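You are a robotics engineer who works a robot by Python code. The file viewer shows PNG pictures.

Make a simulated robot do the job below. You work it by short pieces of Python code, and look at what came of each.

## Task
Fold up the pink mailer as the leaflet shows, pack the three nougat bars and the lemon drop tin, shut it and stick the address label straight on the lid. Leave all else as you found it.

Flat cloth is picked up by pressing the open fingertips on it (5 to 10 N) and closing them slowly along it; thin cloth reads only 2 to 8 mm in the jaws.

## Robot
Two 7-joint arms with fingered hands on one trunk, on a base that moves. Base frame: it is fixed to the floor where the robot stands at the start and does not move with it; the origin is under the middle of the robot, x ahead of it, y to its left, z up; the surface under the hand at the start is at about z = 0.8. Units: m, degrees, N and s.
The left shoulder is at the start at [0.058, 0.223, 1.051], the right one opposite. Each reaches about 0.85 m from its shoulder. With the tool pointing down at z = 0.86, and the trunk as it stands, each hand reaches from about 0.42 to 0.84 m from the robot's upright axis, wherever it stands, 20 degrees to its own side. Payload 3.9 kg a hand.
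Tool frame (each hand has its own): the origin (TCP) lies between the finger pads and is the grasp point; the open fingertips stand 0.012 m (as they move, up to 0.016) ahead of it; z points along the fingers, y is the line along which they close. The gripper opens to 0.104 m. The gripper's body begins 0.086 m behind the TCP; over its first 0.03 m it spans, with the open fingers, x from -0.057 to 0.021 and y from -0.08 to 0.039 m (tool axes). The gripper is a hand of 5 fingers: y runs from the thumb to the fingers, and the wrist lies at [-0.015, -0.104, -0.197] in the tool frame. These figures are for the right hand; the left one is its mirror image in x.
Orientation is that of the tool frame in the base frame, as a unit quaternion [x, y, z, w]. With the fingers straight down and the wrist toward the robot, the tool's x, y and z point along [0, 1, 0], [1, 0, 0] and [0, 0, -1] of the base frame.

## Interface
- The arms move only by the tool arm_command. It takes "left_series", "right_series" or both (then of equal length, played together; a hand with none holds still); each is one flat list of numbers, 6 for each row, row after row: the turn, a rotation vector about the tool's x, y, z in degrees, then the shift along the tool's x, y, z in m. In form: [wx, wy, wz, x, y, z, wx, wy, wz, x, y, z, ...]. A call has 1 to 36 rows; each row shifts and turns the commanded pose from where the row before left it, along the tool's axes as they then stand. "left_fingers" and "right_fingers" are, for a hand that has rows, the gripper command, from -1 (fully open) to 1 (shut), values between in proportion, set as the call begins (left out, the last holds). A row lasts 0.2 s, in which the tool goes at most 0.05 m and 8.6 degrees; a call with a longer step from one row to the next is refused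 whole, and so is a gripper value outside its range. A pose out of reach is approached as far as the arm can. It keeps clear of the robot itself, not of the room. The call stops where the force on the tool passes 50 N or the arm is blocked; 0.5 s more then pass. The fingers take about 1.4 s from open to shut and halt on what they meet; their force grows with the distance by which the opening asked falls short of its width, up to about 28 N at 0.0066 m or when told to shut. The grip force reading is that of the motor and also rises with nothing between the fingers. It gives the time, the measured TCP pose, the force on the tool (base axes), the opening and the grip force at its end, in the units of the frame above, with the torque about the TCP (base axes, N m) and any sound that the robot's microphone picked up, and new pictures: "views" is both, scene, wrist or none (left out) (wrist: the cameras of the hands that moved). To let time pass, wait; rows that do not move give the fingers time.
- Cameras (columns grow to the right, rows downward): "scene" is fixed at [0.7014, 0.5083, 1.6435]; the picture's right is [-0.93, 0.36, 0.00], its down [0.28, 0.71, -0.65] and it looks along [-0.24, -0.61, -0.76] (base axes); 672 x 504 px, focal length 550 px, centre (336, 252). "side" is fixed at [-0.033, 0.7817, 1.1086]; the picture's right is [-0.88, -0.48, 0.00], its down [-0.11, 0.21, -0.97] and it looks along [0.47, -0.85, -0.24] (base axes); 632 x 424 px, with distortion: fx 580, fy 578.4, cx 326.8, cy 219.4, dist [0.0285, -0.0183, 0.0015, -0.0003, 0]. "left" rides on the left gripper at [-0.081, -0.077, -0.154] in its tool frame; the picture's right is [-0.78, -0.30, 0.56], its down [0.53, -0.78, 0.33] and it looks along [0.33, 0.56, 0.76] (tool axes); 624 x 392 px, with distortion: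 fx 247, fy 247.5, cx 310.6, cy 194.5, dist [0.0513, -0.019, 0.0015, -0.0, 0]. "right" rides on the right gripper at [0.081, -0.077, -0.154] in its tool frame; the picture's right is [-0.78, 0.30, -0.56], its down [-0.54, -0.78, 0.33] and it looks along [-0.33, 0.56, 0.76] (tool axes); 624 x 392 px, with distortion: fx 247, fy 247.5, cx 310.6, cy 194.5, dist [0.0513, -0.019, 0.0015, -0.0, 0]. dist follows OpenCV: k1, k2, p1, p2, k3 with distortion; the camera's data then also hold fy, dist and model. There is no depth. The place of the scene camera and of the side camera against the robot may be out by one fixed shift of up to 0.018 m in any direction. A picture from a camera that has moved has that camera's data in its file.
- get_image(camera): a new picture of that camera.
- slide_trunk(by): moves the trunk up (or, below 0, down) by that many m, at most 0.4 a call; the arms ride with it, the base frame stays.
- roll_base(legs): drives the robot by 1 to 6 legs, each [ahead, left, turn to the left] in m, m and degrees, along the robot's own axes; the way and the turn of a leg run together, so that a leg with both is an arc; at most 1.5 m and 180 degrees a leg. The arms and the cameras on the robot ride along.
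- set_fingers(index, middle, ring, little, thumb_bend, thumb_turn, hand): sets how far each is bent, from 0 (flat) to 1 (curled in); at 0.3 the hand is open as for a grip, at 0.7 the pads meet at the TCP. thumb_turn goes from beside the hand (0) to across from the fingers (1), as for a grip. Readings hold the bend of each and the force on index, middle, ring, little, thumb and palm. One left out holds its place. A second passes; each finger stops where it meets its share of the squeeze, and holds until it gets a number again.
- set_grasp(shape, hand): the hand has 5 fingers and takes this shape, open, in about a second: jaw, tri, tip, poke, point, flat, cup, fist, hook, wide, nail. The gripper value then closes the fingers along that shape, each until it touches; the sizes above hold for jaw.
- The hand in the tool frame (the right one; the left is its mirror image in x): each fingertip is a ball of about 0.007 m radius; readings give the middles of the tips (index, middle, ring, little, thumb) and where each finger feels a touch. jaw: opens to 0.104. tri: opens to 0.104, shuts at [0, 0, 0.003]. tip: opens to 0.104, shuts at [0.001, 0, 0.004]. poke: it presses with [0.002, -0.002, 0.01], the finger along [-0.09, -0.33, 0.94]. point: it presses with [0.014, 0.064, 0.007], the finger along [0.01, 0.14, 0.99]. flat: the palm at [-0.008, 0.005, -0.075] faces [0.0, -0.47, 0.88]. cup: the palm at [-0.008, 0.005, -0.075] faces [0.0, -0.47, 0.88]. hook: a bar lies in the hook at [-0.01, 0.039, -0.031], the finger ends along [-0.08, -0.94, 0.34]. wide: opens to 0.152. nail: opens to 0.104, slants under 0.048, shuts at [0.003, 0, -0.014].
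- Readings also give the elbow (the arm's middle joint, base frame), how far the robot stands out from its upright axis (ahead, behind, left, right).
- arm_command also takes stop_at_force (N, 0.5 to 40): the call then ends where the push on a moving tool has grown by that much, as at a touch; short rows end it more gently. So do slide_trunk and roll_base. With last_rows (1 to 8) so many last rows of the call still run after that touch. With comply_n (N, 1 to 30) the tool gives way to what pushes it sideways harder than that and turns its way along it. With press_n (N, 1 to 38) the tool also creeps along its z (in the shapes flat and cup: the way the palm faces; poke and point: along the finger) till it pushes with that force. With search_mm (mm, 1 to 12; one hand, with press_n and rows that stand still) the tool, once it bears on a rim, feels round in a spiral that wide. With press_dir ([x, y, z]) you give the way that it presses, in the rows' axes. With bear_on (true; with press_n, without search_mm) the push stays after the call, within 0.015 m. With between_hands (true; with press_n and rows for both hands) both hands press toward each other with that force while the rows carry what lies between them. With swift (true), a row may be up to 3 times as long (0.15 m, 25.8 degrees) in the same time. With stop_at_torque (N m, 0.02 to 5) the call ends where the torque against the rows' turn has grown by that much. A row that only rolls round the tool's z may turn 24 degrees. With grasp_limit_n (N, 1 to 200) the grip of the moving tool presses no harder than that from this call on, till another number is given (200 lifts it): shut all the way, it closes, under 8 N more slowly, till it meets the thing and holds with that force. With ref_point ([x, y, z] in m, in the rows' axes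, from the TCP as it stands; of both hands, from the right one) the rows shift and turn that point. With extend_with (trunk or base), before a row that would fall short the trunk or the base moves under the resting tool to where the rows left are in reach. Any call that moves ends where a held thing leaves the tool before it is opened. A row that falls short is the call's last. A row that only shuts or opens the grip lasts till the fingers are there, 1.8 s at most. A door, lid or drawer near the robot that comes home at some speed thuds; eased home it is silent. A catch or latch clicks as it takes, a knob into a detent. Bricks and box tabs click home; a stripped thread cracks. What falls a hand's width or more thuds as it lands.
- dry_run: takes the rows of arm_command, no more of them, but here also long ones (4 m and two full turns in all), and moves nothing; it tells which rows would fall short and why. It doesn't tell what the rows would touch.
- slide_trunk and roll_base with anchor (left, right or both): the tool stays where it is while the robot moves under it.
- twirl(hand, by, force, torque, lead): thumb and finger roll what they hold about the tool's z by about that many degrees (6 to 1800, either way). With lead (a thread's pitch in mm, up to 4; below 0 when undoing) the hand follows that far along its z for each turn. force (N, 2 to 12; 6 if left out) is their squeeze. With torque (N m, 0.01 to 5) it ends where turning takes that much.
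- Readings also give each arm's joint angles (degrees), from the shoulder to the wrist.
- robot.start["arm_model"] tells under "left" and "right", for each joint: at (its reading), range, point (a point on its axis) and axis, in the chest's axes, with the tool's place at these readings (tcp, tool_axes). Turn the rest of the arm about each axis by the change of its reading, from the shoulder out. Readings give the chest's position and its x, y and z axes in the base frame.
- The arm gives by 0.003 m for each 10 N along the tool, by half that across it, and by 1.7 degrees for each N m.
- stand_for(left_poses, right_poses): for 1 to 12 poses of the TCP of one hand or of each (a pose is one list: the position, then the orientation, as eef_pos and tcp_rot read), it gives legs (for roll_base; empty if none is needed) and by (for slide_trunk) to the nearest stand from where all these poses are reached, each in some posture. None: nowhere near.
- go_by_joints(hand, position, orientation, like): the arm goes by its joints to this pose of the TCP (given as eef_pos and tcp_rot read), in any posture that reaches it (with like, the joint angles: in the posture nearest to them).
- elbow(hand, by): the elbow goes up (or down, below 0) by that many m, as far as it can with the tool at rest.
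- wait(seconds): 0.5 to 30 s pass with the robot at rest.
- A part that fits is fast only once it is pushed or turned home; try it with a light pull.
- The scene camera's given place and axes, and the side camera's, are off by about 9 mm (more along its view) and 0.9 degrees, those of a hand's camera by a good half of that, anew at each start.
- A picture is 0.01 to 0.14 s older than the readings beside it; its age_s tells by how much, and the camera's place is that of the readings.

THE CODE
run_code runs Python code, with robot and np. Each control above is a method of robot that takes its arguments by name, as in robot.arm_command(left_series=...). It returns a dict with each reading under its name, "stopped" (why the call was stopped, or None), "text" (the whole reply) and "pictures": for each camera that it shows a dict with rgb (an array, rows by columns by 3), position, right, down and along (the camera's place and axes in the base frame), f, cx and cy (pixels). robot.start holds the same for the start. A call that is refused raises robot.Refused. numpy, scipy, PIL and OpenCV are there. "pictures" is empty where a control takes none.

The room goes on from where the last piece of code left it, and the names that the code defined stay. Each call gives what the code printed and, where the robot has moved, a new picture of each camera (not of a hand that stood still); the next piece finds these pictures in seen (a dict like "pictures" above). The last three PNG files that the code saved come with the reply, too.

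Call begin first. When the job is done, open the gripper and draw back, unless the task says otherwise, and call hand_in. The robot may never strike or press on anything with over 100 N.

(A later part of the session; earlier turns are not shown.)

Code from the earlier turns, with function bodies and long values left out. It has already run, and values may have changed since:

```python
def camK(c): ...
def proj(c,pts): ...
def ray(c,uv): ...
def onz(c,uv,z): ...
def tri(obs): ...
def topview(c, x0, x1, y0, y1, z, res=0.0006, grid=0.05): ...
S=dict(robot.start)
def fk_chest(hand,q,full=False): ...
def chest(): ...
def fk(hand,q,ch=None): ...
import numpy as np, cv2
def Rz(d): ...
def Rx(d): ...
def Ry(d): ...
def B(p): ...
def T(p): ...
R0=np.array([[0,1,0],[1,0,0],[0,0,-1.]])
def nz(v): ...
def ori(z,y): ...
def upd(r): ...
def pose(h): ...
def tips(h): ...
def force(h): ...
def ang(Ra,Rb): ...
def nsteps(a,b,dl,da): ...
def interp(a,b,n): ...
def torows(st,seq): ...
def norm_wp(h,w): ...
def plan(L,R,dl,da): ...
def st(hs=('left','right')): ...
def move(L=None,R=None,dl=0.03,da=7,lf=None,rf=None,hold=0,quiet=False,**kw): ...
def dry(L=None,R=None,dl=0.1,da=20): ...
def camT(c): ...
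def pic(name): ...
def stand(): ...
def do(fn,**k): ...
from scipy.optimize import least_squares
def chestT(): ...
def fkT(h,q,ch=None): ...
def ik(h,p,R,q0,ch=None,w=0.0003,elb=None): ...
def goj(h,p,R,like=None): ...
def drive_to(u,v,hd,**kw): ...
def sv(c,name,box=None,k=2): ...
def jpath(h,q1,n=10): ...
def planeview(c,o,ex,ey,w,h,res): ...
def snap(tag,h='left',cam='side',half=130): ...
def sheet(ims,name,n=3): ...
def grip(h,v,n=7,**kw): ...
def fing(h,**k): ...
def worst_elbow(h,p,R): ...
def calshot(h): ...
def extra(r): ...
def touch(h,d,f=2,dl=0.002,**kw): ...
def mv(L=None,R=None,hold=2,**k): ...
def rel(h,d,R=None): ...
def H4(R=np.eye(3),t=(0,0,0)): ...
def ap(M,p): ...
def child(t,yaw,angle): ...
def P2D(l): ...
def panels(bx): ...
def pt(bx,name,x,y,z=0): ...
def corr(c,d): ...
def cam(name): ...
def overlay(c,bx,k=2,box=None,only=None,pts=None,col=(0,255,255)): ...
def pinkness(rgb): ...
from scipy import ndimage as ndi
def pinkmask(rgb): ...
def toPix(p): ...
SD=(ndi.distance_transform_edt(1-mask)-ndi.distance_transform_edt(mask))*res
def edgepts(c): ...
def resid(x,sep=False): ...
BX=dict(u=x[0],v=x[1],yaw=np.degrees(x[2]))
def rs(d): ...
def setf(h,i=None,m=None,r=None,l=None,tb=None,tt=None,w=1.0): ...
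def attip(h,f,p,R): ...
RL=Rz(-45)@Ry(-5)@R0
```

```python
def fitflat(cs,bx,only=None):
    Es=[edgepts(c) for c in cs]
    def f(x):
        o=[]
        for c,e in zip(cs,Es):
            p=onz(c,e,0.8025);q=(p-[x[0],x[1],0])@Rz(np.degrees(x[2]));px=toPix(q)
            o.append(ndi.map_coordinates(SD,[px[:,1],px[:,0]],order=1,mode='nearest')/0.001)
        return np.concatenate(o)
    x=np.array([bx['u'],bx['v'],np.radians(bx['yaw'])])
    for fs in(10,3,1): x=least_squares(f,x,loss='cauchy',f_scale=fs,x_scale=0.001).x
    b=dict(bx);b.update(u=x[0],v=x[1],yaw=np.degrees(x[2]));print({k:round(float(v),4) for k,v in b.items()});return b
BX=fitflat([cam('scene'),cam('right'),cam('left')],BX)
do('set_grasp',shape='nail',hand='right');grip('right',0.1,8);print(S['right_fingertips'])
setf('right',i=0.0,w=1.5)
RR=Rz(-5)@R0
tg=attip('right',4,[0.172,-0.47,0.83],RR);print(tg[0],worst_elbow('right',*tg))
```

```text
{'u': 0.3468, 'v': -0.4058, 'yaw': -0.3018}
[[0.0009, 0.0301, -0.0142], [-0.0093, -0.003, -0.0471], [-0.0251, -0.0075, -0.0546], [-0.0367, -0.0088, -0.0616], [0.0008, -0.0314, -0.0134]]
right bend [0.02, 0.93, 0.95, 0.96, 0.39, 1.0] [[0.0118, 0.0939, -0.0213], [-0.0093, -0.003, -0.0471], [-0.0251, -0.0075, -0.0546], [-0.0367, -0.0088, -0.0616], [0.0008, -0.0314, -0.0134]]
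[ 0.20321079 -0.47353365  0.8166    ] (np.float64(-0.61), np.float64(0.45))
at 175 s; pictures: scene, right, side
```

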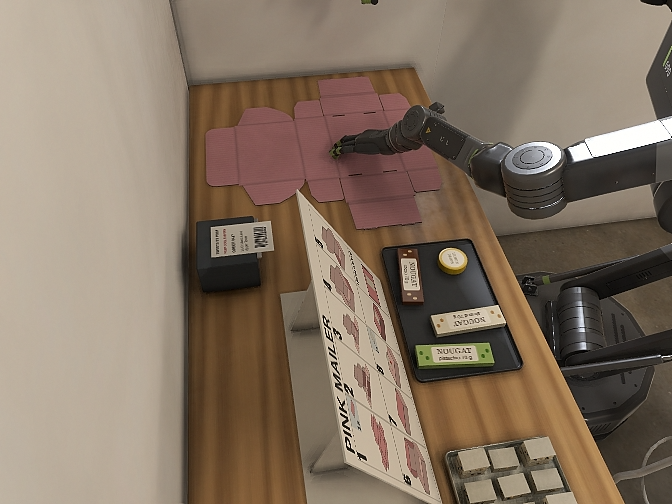

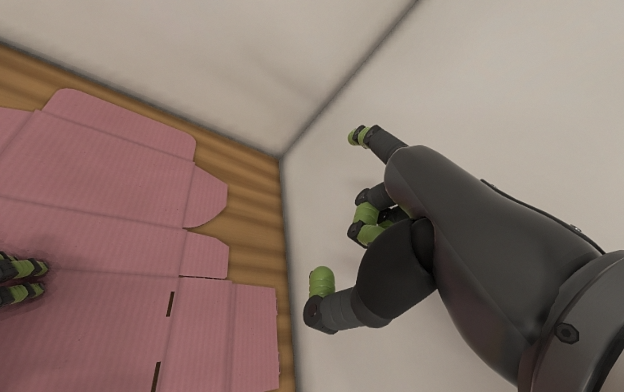

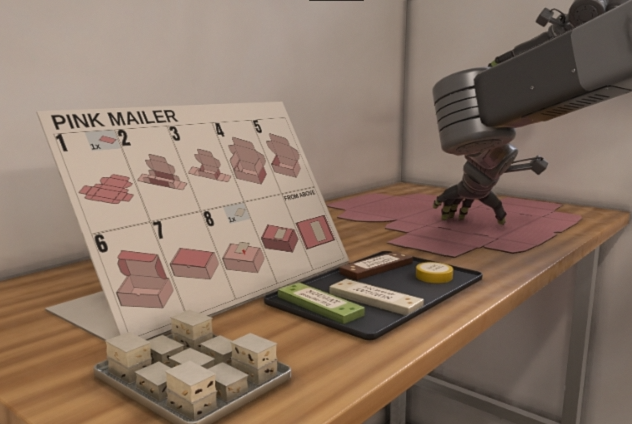

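```python
RR=Rz(-5)@R0
mv(R=[attip('right',4,[0.172,-0.50,0.95],RR),attip('right',4,[0.172,-0.485,0.825],RR)])
r=touch('right',[0,0,-0.025],2,0.001);st();print(S['right_touch'],tips('right')[4])
overlay(cam('right'),BX,k=4,box=(200,200,450,392)).save('a.png')
```

```text
R p [ 0.2002 -0.4887  0.8107] z [-0. -0. -1.] y [ 1.   -0.09 -0.  ] F [-0.8 -0.   0.3] gap 0.1136 ff [0.1, 0.0, 0.0, 0.0, 0.0, 0.0] elb [-0.18 -0.6   1.07] q [62, 48, -78, 95, 45, -50, 41]
  err right [-0.003  -0.0002 -0.0009] 0.2
  >> stopped in row 21 (right hand): the force on the tool changed by as much as was asked; the commanded pose now lies on the row's line, as far along as the tool got
STOPPED stopped in row 21 (right hand): the force on the tool changed by as much as was asked; the commanded pose now lies on the row's line, as far along as the tool got
L p [ 0.3479 -0.3254  0.7916] z [ 0.1  -0.08 -0.99] y [ 0.7  -0.71  0.13] F [ 0.9 -0.3  3.2] gap 0.0795 ff [0.6, 0.0, 2.8, 0.1, 0.0, 0.1] elb [0.17 0.05 1.06] q [71, 14, -93, 66, 40, -39, 50]
R p [ 0.2028 -0.4872  0.7941] z [-0. -0. -1.] y [ 1.   -0.09 -0.  ] F [-0.1  0.3  0.5] gap 0.1136 ff [0.0, 0.0, 0.0, 0.0, 0.8, 0.0] elb [-0.18 -0.6   1.06] q [60, 47, -78, 93, 44, -49, 41]
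[None, None, None, None, [-0.0026, -0.026, -0.0058]] [ 0.17160053 -0.48354882  0.80753663]
at 183 s; pictures: scene, right, side, a.png
```

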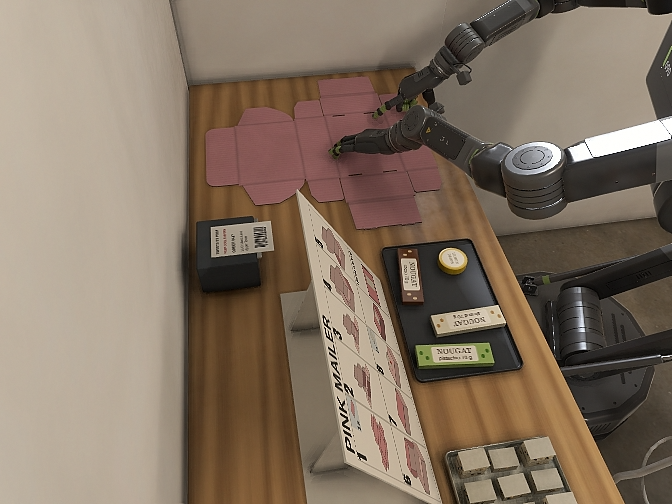

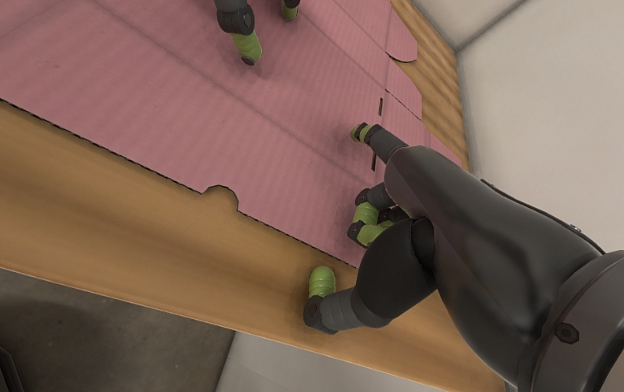

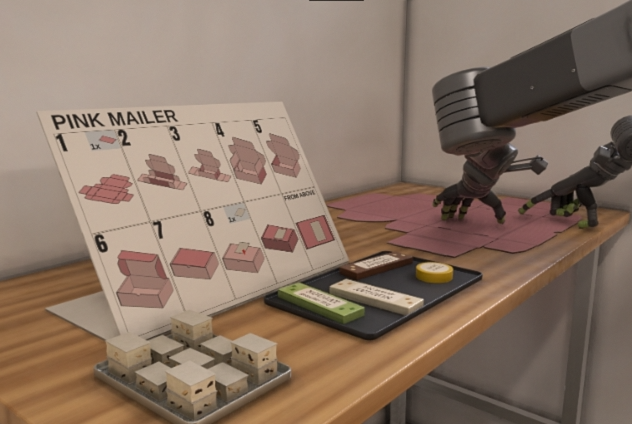

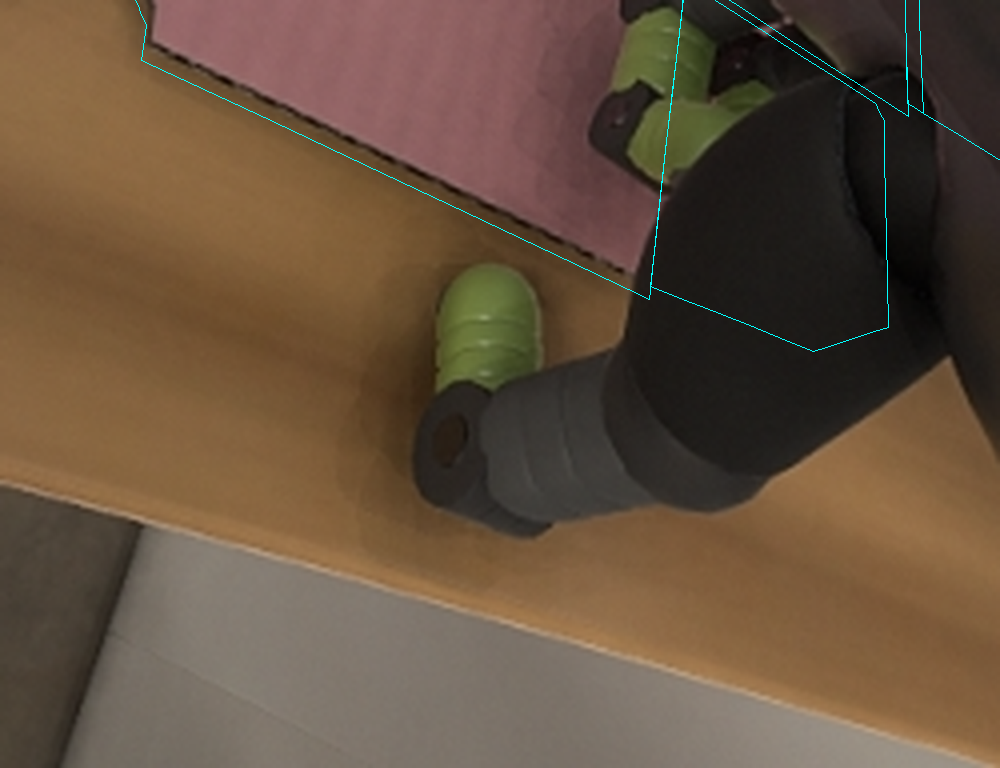

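```python
mv(L=rel('left',[0,0,0]),hold=3,press_n=10,bear_on=True)
ims=[]
for k in range(4):
    mv(R=rel('right',[0.011 if k==0 else 0.004,0,0]),dl=0.002,press_n=2);print(S['right_touch'],tips('right')[4].round(4),force('left').round(1))
    ims.append(overlay(cam('right'),None,k=4,box=(240,210,400,340)))
sheet(ims,'a.png',2)
```

```text
L p [ 0.349  -0.3257  0.7902] z [ 0.1  -0.09 -0.99] y [ 0.7  -0.71  0.14] F [-1.9  1.2  7.7] gap 0.0801 ff [3.1, 0.2, 5.2, 0.1, 0.0, 0.0] elb [0.17 0.05 1.06] q [70, 14, -93, 66, 39, -39, 50]
R p [ 0.2131 -0.4867  0.7935] z [-0. -0. -1.] y [ 1.   -0.09 -0.  ] F [-0.4  0.1  1.8] gap 0.1137 ff [0.1, 0.0, 0.0, 0.0, 1.9, 0.0] elb [-0.17 -0.59  1.06] q [60, 45, -78, 90, 45, -49, 40]
[None, None, None, None, [-0.0021, -0.0261, -0.0057]] [ 0.1805 -0.4825  0.8074] [-2.2  1.4  8.6]
R p [ 0.2155 -0.4859  0.7946] z [-0. -0. -1.] y [ 1.   -0.09 -0.  ] F [-1.  -0.1  1.6] gap 0.1136 ff [0.0, 0.0, 0.0, 0.0, 2.5, 0.0] elb [-0.17 -0.59  1.05] q [61, 45, -78, 90, 45, -49, 40]
  err right [-0.0016  0.0008  0.0011] 0.2
[None, None, None, None, [-0.0034, -0.0263, -0.0058]] [ 0.1828 -0.4818  0.8084] [-0.5  1.2  8.6]
R p [ 0.2191 -0.4864  0.7946] z [-0.01 -0.   -1.  ] y [ 1.   -0.09 -0.01] F [-2.9 -2.1  1.6] gap 0.1147 ff [0.0, 0.0, 0.1, 0.1, 3.3, 0.0] elb [-0.16 -0.59  1.05] q [61, 44, -78, 89, 46, -49, 39]
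[None, None, None, None, [0.002, -0.0282, -0.0079]] [ 0.1865 -0.4823  0.8086] [-1.9  1.9  9.6]
R p [ 0.2223 -0.4876  0.7954] z [-0.01 -0.   -1.  ] y [ 1.   -0.09 -0.01] F [-5.  -1.3  2.2] gap 0.1149 ff [0.0, 0.1, 0.0, 0.0, 5.7, 0.0] elb [-0.16 -0.59  1.05] q [61, 44, -78, 88, 46, -49, 38]
[None, None, None, None, [0.0027, -0.0278, -0.0062]] [ 0.1893 -0.4845  0.8099] [0.1 1.  9.7]
at 189 s; pictures: scene, right, side, a.png
```

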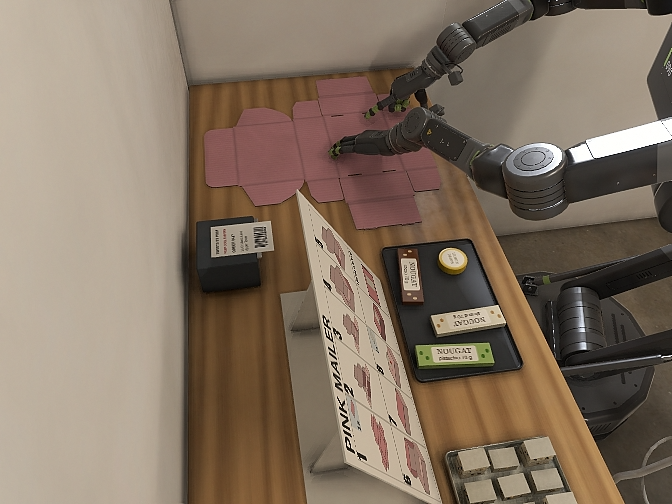

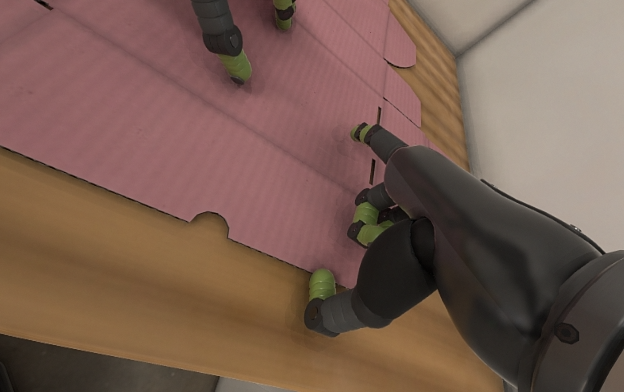

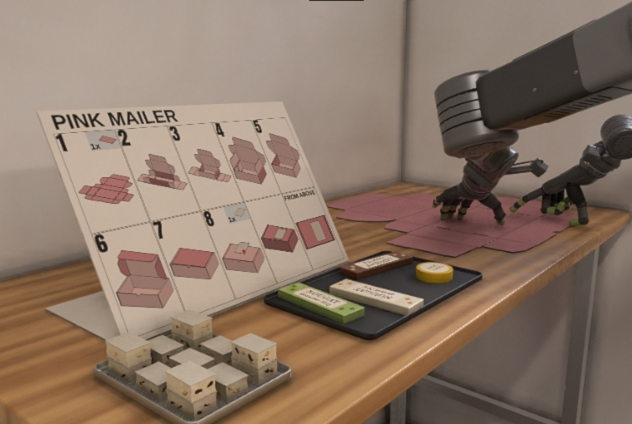

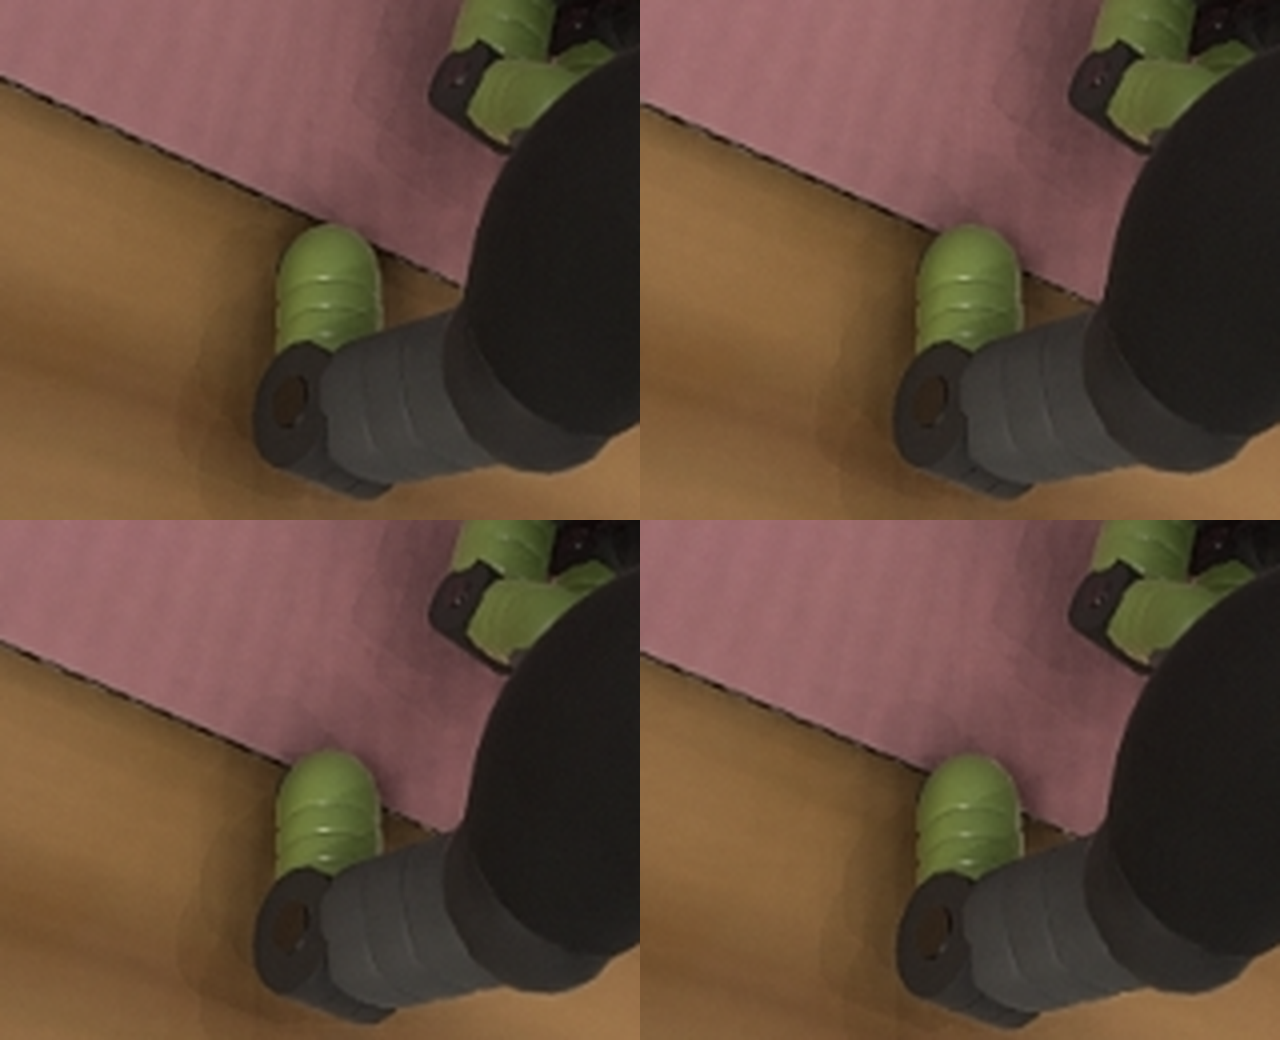

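```python
ims=[]
for d in([0,0,0.004],[0.0005,0,0.006]):
    mv(R=rel('right',d),dl=0.001);print(S['right_touch'],tips('right')[4].round(4),force('left').round(1))
    ims.append(overlay(cam('right'),None,k=4,box=(240,210,400,340)))
sheet(ims,'a.png',2)
```

```text
R p [ 0.2248 -0.4866  0.7974] z [-0. -0. -1.] y [ 1.   -0.09 -0.  ] F [-2.7 -1.4 -0.6] gap 0.1149 ff [0.0, 0.1, 0.1, 0.0, 2.9, 0.0] elb [-0.16 -0.59  1.06] q [61, 44, -78, 88, 46, -49, 39]
  err right [ 0.0026  0.001  -0.002 ] 0.1
[None, None, None, None, [0.0068, -0.0294, -0.0066]] [ 0.1918 -0.4835  0.8118] [-0.5  1.9  9.9]
R p [ 0.2246 -0.4866  0.8048] z [-0. -0. -1.] y [ 1.   -0.09 -0.  ] F [-0.6 -0.  -0.2] gap 0.1139 ff [0.1, 0.1, 0.0, 0.0, 0.0, 0.0] elb [-0.16 -0.59  1.06] q [62, 44, -78, 89, 46, -50, 38]
[None, None, None, None, [0.0068, -0.0294, -0.0066]] [ 0.1929 -0.4825  0.8188] [-0.1  1.3  9.6]
at 193 s; pictures: scene, right, side, a.png
```

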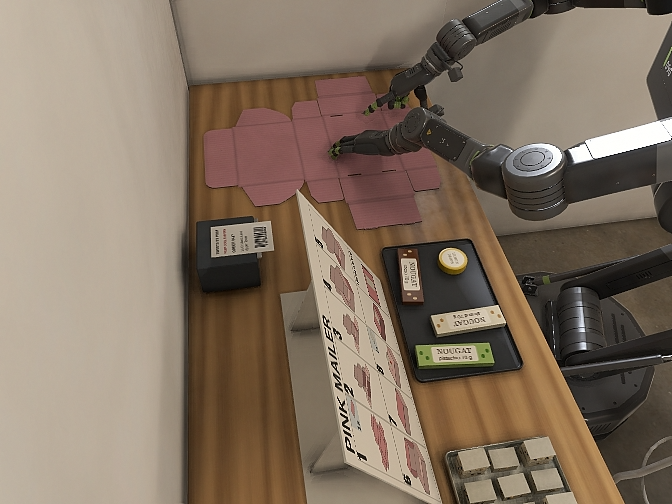

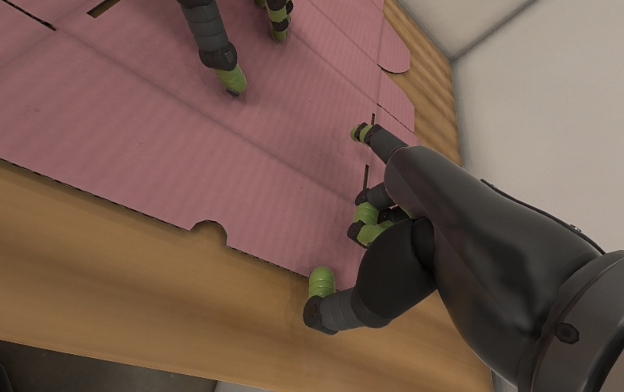

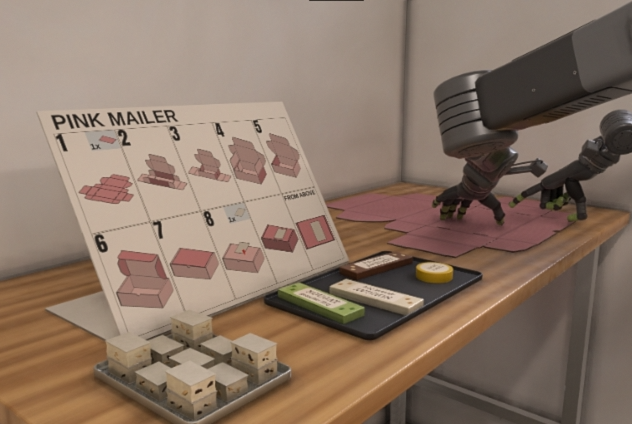

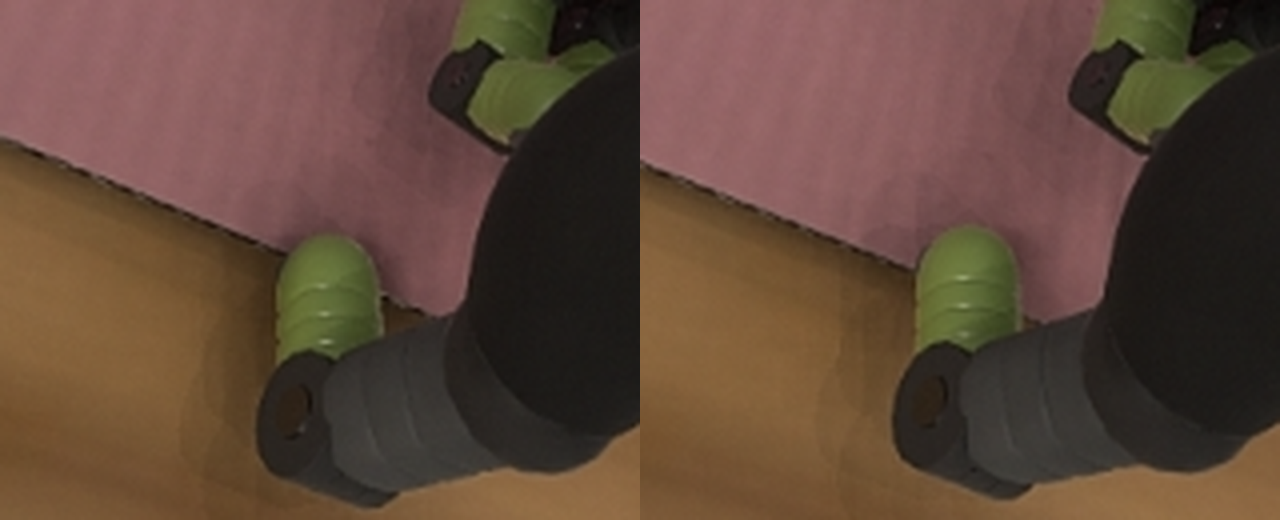

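```python
mv(R=[rel('right',[0,0,0.05]),([0.25,-0.55,0.98],Rz(-15)@R0)])
mv(L=rel('left',[0,0,0.05]))
setf('left',0.1,0.06,0.1,0.0,1.0,0.0,w=2)
BX=fitflat([cam('scene'),cam('right'),cam('left')],BX)
RL=Rz(-35)@Ry(-20)@R0
mv(L=attip('left',[0,1,2],[0.42,-0.41,0.83],RL));print(tips('left').round(4))
r=touch('left',[0,0,-0.025],3,0.0015);st(['left']);print(S['left_touch'])
def pdir(h,d): return [float(x) for x in pose(h)[1].T@nz(d)]
mv(L=rel('left',[0,0,0]),hold=3,press_n=6,press_dir=pdir('left',[0,0,-1]));print(S['left_touch'],S['left_fingertips'])
mv(L=rel('left',[-0.04,0.02,0]),dl=0.004,hold=0,press_n=6,press_dir=pdir('left',[0,0,-1]));print(S['left_touch'])
BX=fitflat([cam('scene'),cam('right'),cam('left')],dict(BX,u=BX['u']-0.02,v=BX['v']+0.01))
overlay(cam('scene'),BX,k=3,box=(190,60,480,260)).save('a.png')
```

```text
R p [ 0.2508 -0.5483  0.9789] z [ 0.  0. -1.] y [ 0.97 -0.26 -0.  ] F [0.3 0.2 0. ] gap 0.1139 ff [0.0, 0.0, 0.0, 0.0, 0.0, 0.0] elb [-0.14 -0.61  1.13] q [79, 46, -70, 86, 60, -68, 34]
  err right [ 0.0008  0.0017 -0.0011] 0.2
L p [ 0.3499 -0.3263  0.8311] z [ 0.09 -0.08 -0.99] y [ 0.7  -0.7   0.12] F [ 0.7 -0.3 -0.1] gap 0.0798 ff [0.1, 0.0, 0.0, 0.1, 0.1, 0.0] elb [0.18 0.06 1.08] q [74, 16, -91, 70, 44, -44, 48]
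  err left [-0.0002  0.0002 -0.0067] 1.7
left bend [0.09, 0.06, 0.1, 0.0, 1.0, 0.05] [[-0.0106, 0.0857, -0.0122], [0.0111, 0.0976, -0.0107], [0.0304, 0.0863, -0.0132], [0.0528, 0.0758, -0.037], [-0.0396, 0.0437, -0.0534]]
{'u': 0.351, 'v': -0.407, 'yaw': 0.6643}
L p [ 0.3487 -0.373   0.7872] z [ 0.28 -0.2  -0.94] y [ 0.77 -0.54  0.34] F [-0.5 -0.5 -0.4] gap 0.0506 ff [0.1, 0.0, 0.0, 0.0, 0.0, 0.1] elb [0.15 0.02 1.02] q [63, 7, -88, 63, 8, -44, 76]
[[ 0.4053 -0.4255  0.8279]
 [ 0.4273 -0.4144  0.8305]
 [ 0.429  -0.392   0.829 ]
 [ 0.4271 -0.3633  0.8477]
 [ 0.3448 -0.4185  0.8523]]
L p [ 0.3469 -0.3724  0.7658] z [ 0.29 -0.2  -0.94] y [ 0.77 -0.54  0.35] F [-0.2  0.8  3.4] gap 0.0506 ff [0.7, 0.0, 2.3, 0.1, 0.0, 0.0] elb [0.14 0.01 1.01] q [61, 6, -88, 59, 4, -42, 78]
[[-0.0112, 0.0853, -0.0086], None, [0.0309, 0.0841, -0.0093], None, None]
L p [ 0.3467 -0.3742  0.7649] z [ 0.29 -0.2  -0.94] y [ 0.77 -0.54  0.35] F [-0.3  0.8  6.1] gap 0.0507 ff [0.3, 1.1, 4.4, 0.1, 0.0, 0.1] elb [0.14 0.01 1.01] q [60, 6, -88, 59, 3, -41, 78]
[None, [0.0102, 0.0958, -0.006], [0.0312, 0.0854, -0.0091], None, None] [[-0.0092, 0.0891, -0.0157], [0.0113, 0.098, -0.0114], [0.0309, 0.0879, -0.0138], [0.0528, 0.0758, -0.037], [-0.0396, 0.0437, -0.0534]]
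L p [ 0.3085 -0.353   0.7648] z [ 0.29 -0.21 -0.93] y [ 0.77 -0.54  0.35] F [ 1.6 -1.7  6.2] gap 0.0507 ff [5.3, 0.0, 0.1, 0.0, 0.0, 0.0] elb [0.14 0.05 0.99] q [57, 11, -87, 72, -1, -49, 80]
  err left [ 0.0018  0.0012 -0.0001] 0.6
[[-0.009, 0.0846, -0.0093], None, None, None, None]
{'u': 0.3394, 'v': -0.3993, 'yaw': 0.3548}
at 209 s; pictures: scene, right, left, side, a.png
```

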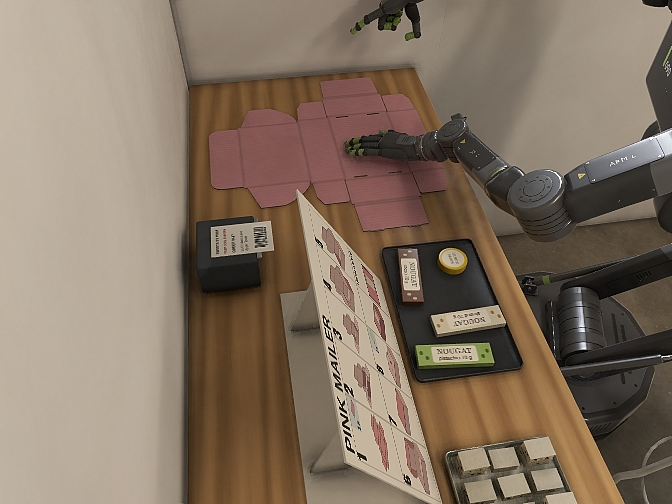

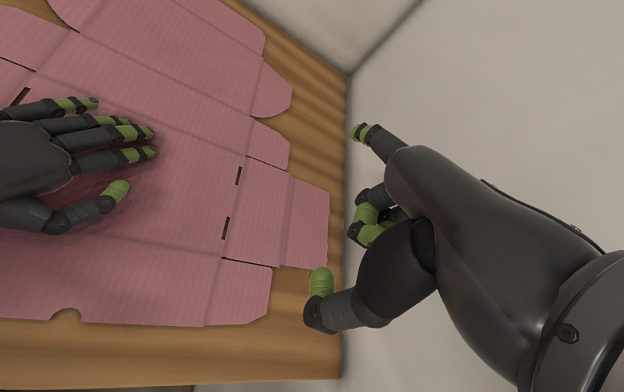

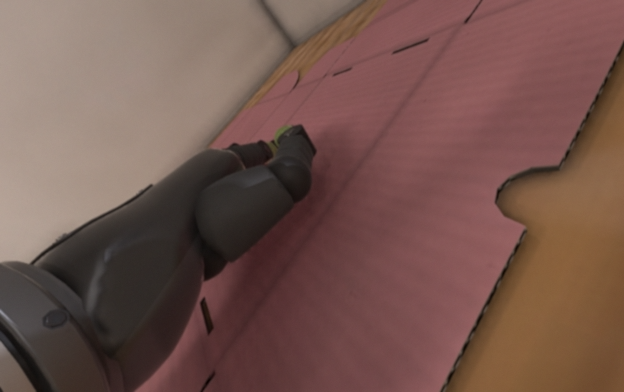

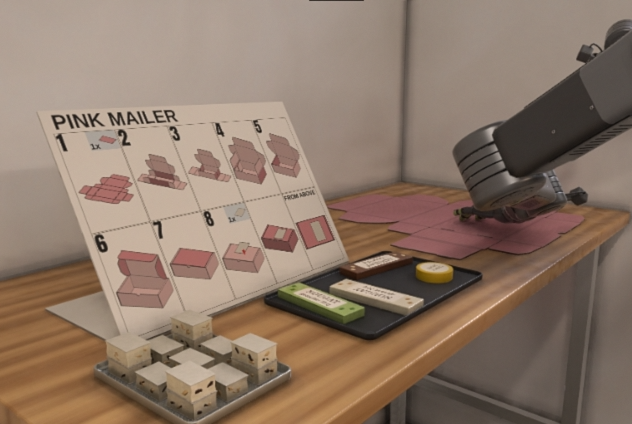

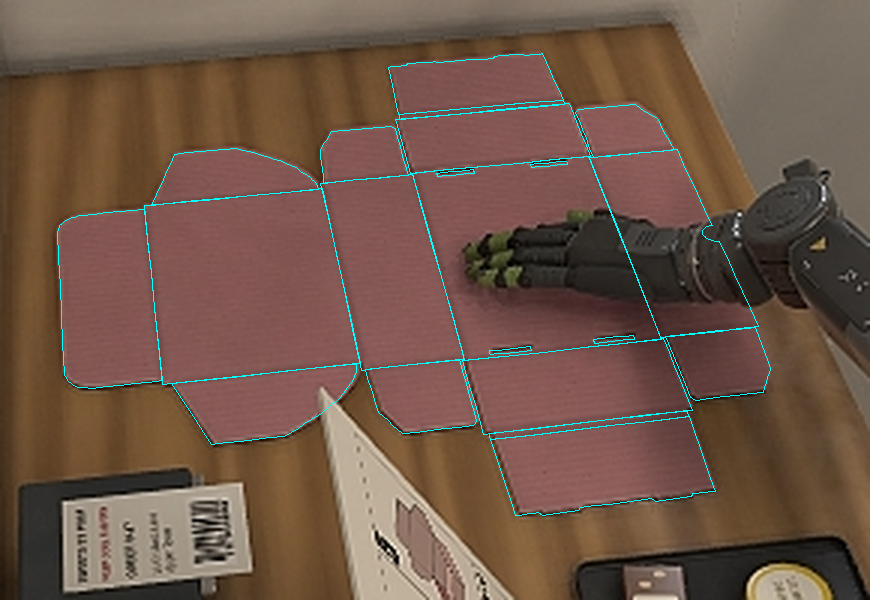

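```python
def DOWN(h): return pdir(h,[0,0,-1])
mv(L=rel('left',[0,0,0]),hold=3,press_n=15,press_dir=DOWN('left'))
mv(L=rel('left',[-0.09,0.035,0]),dl=0.004,hold=0,press_n=15,press_dir=DOWN('left'));print(S['left_touch'])
cs=[cam('scene'),cam('right'),cam('left')]
BX=fitflat(cs,dict(BX,u=BX['u']-0.04,v=BX['v']+0.016))
overlay(cs[0],BX,k=3,box=(190,60,480,260)).save('a.png')
```

```text
L p [ 0.3093 -0.3513  0.7602] z [ 0.31 -0.22 -0.93] y [ 0.76 -0.53  0.37] F [ 1.9  1.9 10.9] gap 0.0494 ff [6.7, 1.0, 3.3, 0.0, 0.1, 0.0] elb [0.13 0.05 0.99] q [56, 11, -87, 72, -4, -49, 82]
  err left [ 0.0008  0.0017 -0.0046] 1.3
L p [ 0.2209 -0.3159  0.7616] z [ 0.31 -0.22 -0.92] y [ 0.76 -0.52  0.39] F [ 4.2  0.5 16. ] gap 0.0477 ff [9.6, 0.1, 6.6, 0.1, 0.1, 0.0] elb [0.12 0.09 0.96] q [48, 17, -87, 92, -12, -63, 84]
  err left [0.0016 0.0004 0.0014] 0.7
[[-0.0159, 0.0849, -0.0098], None, [0.0256, 0.0847, -0.01], None, None]
{'u': 0.3116, 'v': -0.3917, 'yaw': 0.5417}
at 216 s; pictures: scene, left, side, a.png
```

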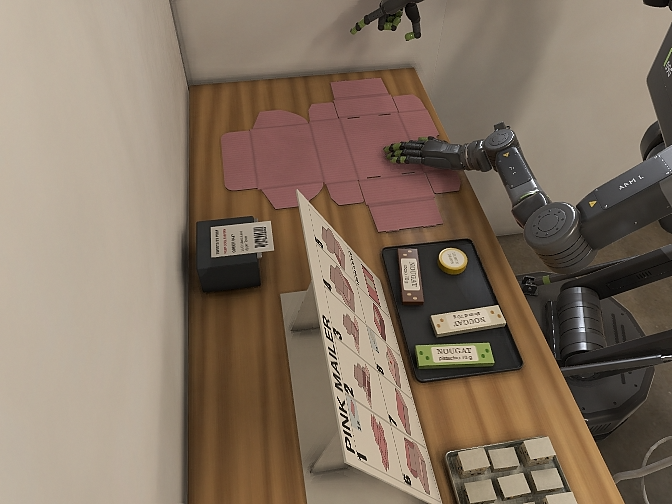

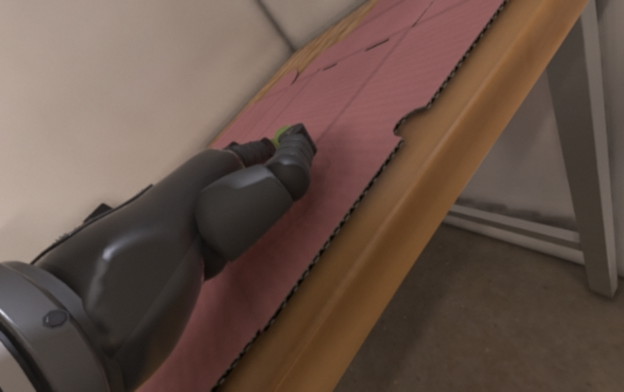

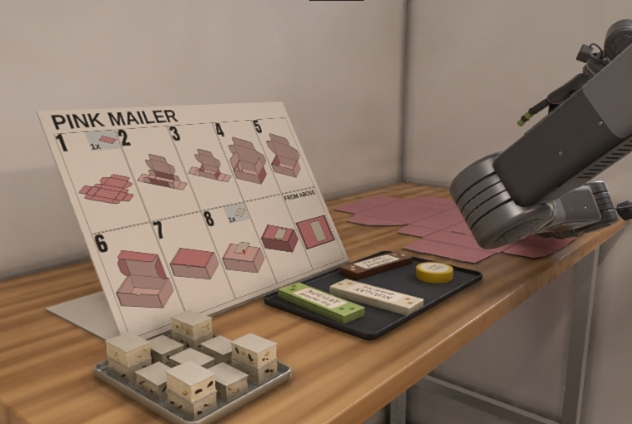

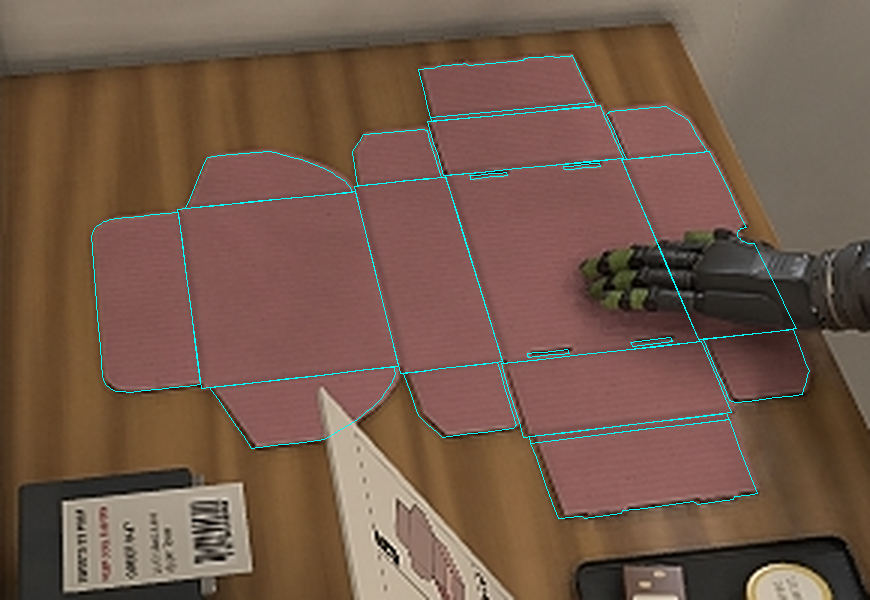

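```python
RL=Rz(-35)@Ry(-15)@R0
mv(L=rel('left',[0,0,0.035]))
mv(L=attip('left',[0,1,2],[0.48,-0.42,0.825],RL))
r=touch('left',[0,0,-0.025],3,0.0015)
mv(L=rel('left',[0,0,0]),hold=3,press_n=10,press_dir=DOWN('left'))
mv(L=rel('left',[-0.18,0.06,0]),dl=0.006,hold=0,press_n=10,press_dir=DOWN('left'));print(S['left_touch'])
cs=[cam('scene'),cam('right'),cam('left')]
BX=fitflat(cs,dict(BX,u=BX['u']-0.052,v=BX['v']+0.016))
overlay(cs[0],BX,k=3,box=(190,60,520,260)).save('a.png')
```

```text
L p [ 0.2166 -0.3165  0.7861] z [ 0.28 -0.2  -0.94] y [ 0.77 -0.54  0.34] F [-0.1 -0.   0. ] gap 0.0501 ff [0.1, 0.1, 0.0, 0.0, 0.0, 0.1] elb [0.12 0.09 0.97] q [50, 18, -85, 97, -6, -66, 79]
  err left [-0.0043 -0.0006 -0.0105] 2.7
L p [ 0.4064 -0.3831  0.7871] z [ 0.21 -0.15 -0.97] y [ 0.79 -0.56  0.26] F [-0.3 -0.5  0.1] gap 0.0499 ff [0.0, 0.0, 0.0, 0.0, 0.0, 0.1] elb [ 0.13 -0.04  1.04] q [66, -2, -81, 37, 26, -33, 52]
  err left [ 0.0012 -0.0025 -0.0024] 0.3
  >> stopped in row 14 (left hand): the force on the tool changed by as much as was asked; the commanded pose now lies on the row's line, as far along as the tool got
STOPPED stopped in row 14 (left hand): the force on the tool changed by as much as was asked; the commanded pose now lies on the row's line, as far along as the tool got
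L p [ 0.4076 -0.3834  0.7692] z [ 0.24 -0.16 -0.96] y [ 0.78 -0.55  0.28] F [-2.5  3.4  6.9] gap 0.0499 ff [0.0, 0.6, 6.2, 0.1, 0.0, 0.0] elb [ 0.12 -0.05  1.03] q [64, -4, -81, 32, 22, -28, 55]
  err left [ 0.0003 -0.0011 -0.0053] 1.1
L p [ 0.2305 -0.3231  0.7683] z [ 0.24 -0.16 -0.96] y [ 0.78 -0.55  0.29] F [ 3.7  1.3 10.2] gap 0.0502 ff [0.0, 1.4, 9.2, 0.0, 0.0, 0.0] elb [0.11 0.08 0.96] q [48, 15, -80, 90, -3, -63, 72]
  err left [ 0.0029  0.0003 -0.0009] 0.4
[None, [0.01, 0.097, -0.0068], [0.0339, 0.0864, -0.0107], None, None]
{'u': 0.2164, 'v': -0.3595, 'yaw': -9.5696}
at 232 s; pictures: scene, left, side, a.png
```

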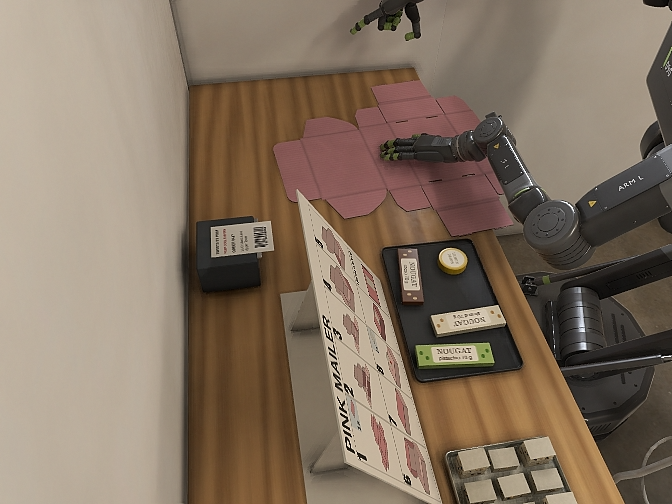

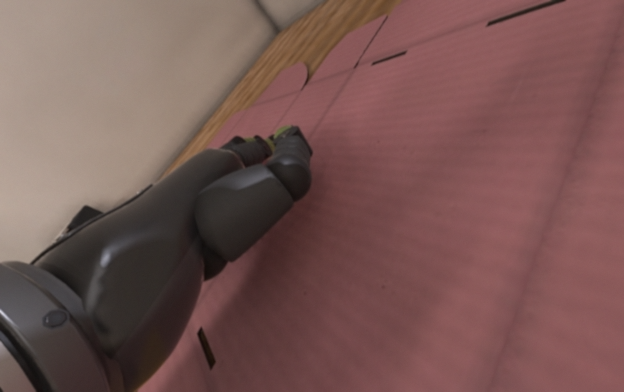

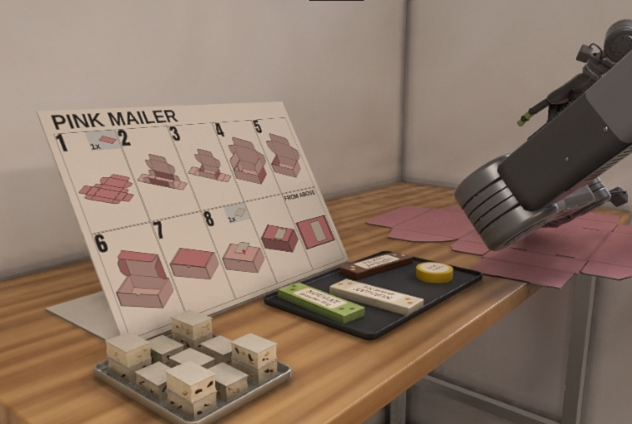

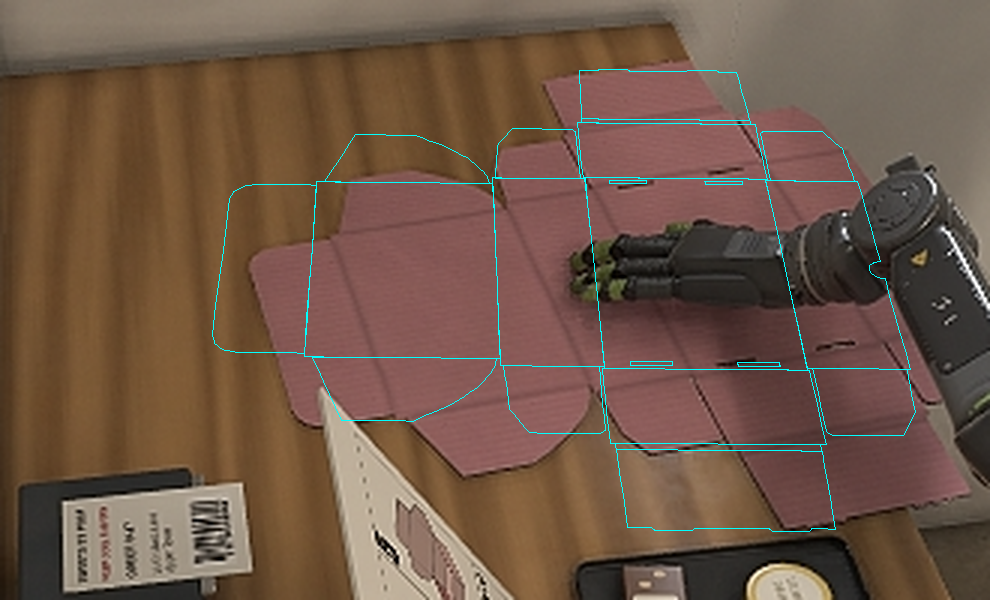

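```python
BX=fitflat(cs,dict(BX,u=0.165,v=-0.365,yaw=9))
overlay(cs[0],BX,k=3,box=(230,60,560,280)).save('a.png')
overlay(cs[1],BX,k=2).save('b.png')
print(tips('left').round(3))
```

```text
{'u': 0.1826, 'v': -0.3617, 'yaw': 5.4287}
[[ 0.291 -0.379  0.811]
 [ 0.31  -0.367  0.808]
 [ 0.314 -0.342  0.807]
 [ 0.311 -0.316  0.826]
 [ 0.23  -0.371  0.831]]
at 232 s; pictures: a.png, b.png
```

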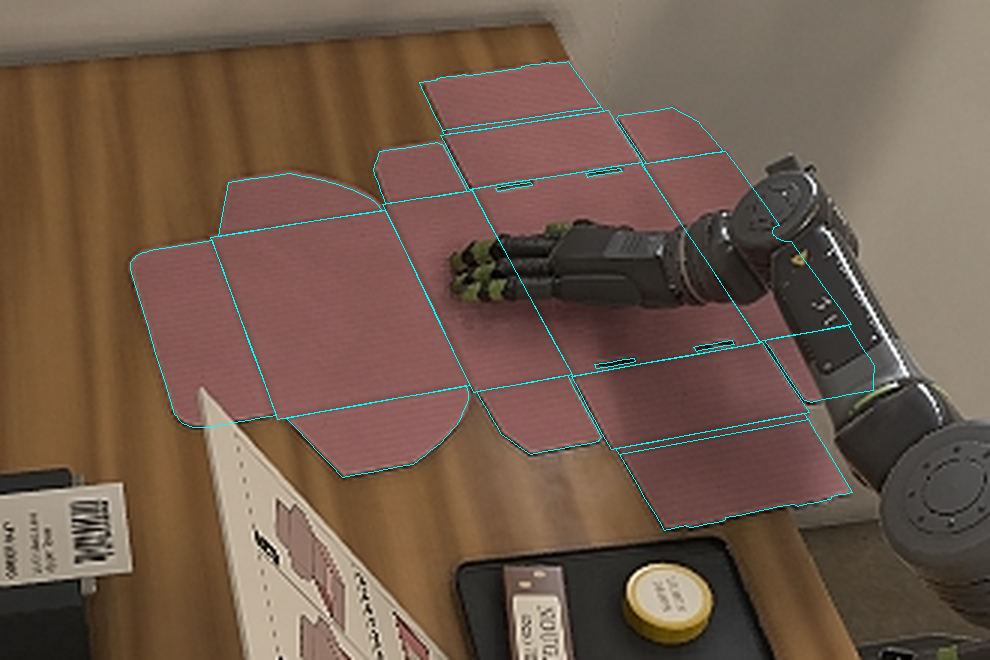

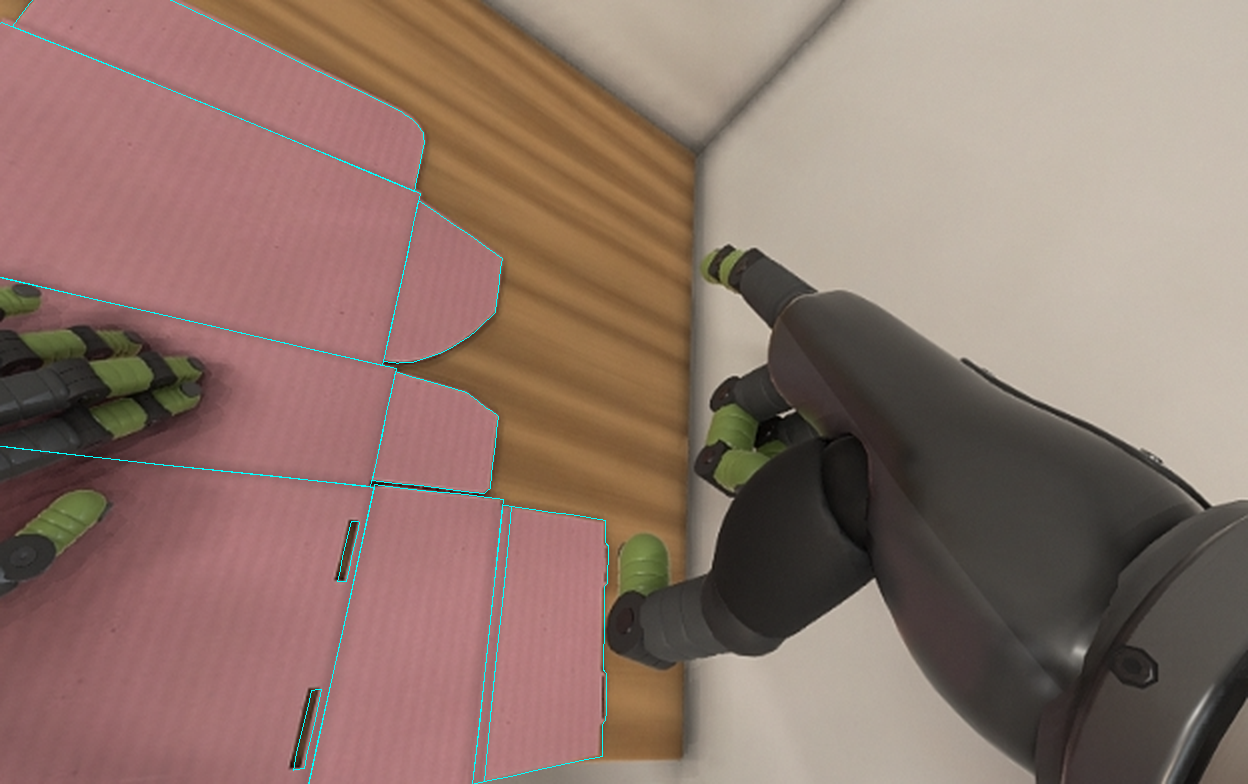

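```python
mv(L=[rel('left',[0,0,0.06]),([0.28,-0.22,0.98],Rz(-50)@R0)],R=rel('right',[0.06,0.05,0.03]))
drive_to(-0.36,-0.12,-18);st()
do('set_grasp',shape='poke',hand='left');do('set_grasp',shape='point',hand='right');setf('right',i=0.0,w=1.5)
print(chestT()[0],S['left_fingertips'])
```

```text
L p [ 0.2828 -0.2213  0.9721] z [-0.03  0.01 -1.  ] y [ 0.64 -0.77 -0.03] F [-0.1 -0.  -0.4] gap 0.0505 ff [0.0, 0.0, 0.0, 0.0, 0.0, 0.1] elb [0.18 0.15 1.09] q [72, 32, -64, 102, 57, -77, 34]
R p [ 0.3126 -0.4983  1.0093] z [ 0.  0. -1.] y [ 0.97 -0.25 -0.  ] F [-0.7  0.4 -0.3] gap 0.1139 ff [0.0, 0.0, 0.1, 0.0, 0.0, 0.1] elb [-0.08 -0.56  1.15] q [84, 33, -70, 76, 58, -72, 35]
  err left [ 0.0028 -0.0013 -0.0079] 1.9
stand (array([-0.35902525, -0.12339339]), np.float64(-17.6)) [0.753, 0.369, 0.458, 0.461]
L p [ 0.1604 -0.2148  0.9721] z [-0.03  0.01 -1.  ] y [ 0.69 -0.73 -0.03] F [ 0.4 -0.3  0.2] gap 0.0507 ff [0.1, 0.1, 0.0, 0.0, 0.0, 0.0] elb [0.04 0.15 1.09] q [72, 32, -64, 102, 57, -77, 34]
R p [ 0.206  -0.4911  1.0081] z [ 0.  0. -1.] y [ 0.98 -0.2  -0.  ] F [0.4 0.8 0.1] gap 0.1139 ff [0.0, 0.0, 0.1, 0.1, 0.0, 0.0] elb [-0.19 -0.58  1.14] q [84, 33, -70, 75, 58, -72, 35]
right bend [0.0, 1.0, 1.0, 1.0, 1.0, 0.87] [[0.0125, 0.0981, -0.0265], [-0.0099, -0.0071, -0.0577], [-0.0251, -0.0096, -0.0637], [-0.0369, -0.0097, -0.066], [0.0181, 0.0311, -0.026]]
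[-0.37483866 -0.11818799  1.1806    ] [[-0.0026, 0.0007, 0.0031], [0.0082, -0.0036, -0.0471], [0.0247, -0.0064, -0.0555], [0.0374, -0.0088, -0.061], [-0.0062, -0.0024, -0.042]]
at 243 s; pictures: scene, right, left, side
```

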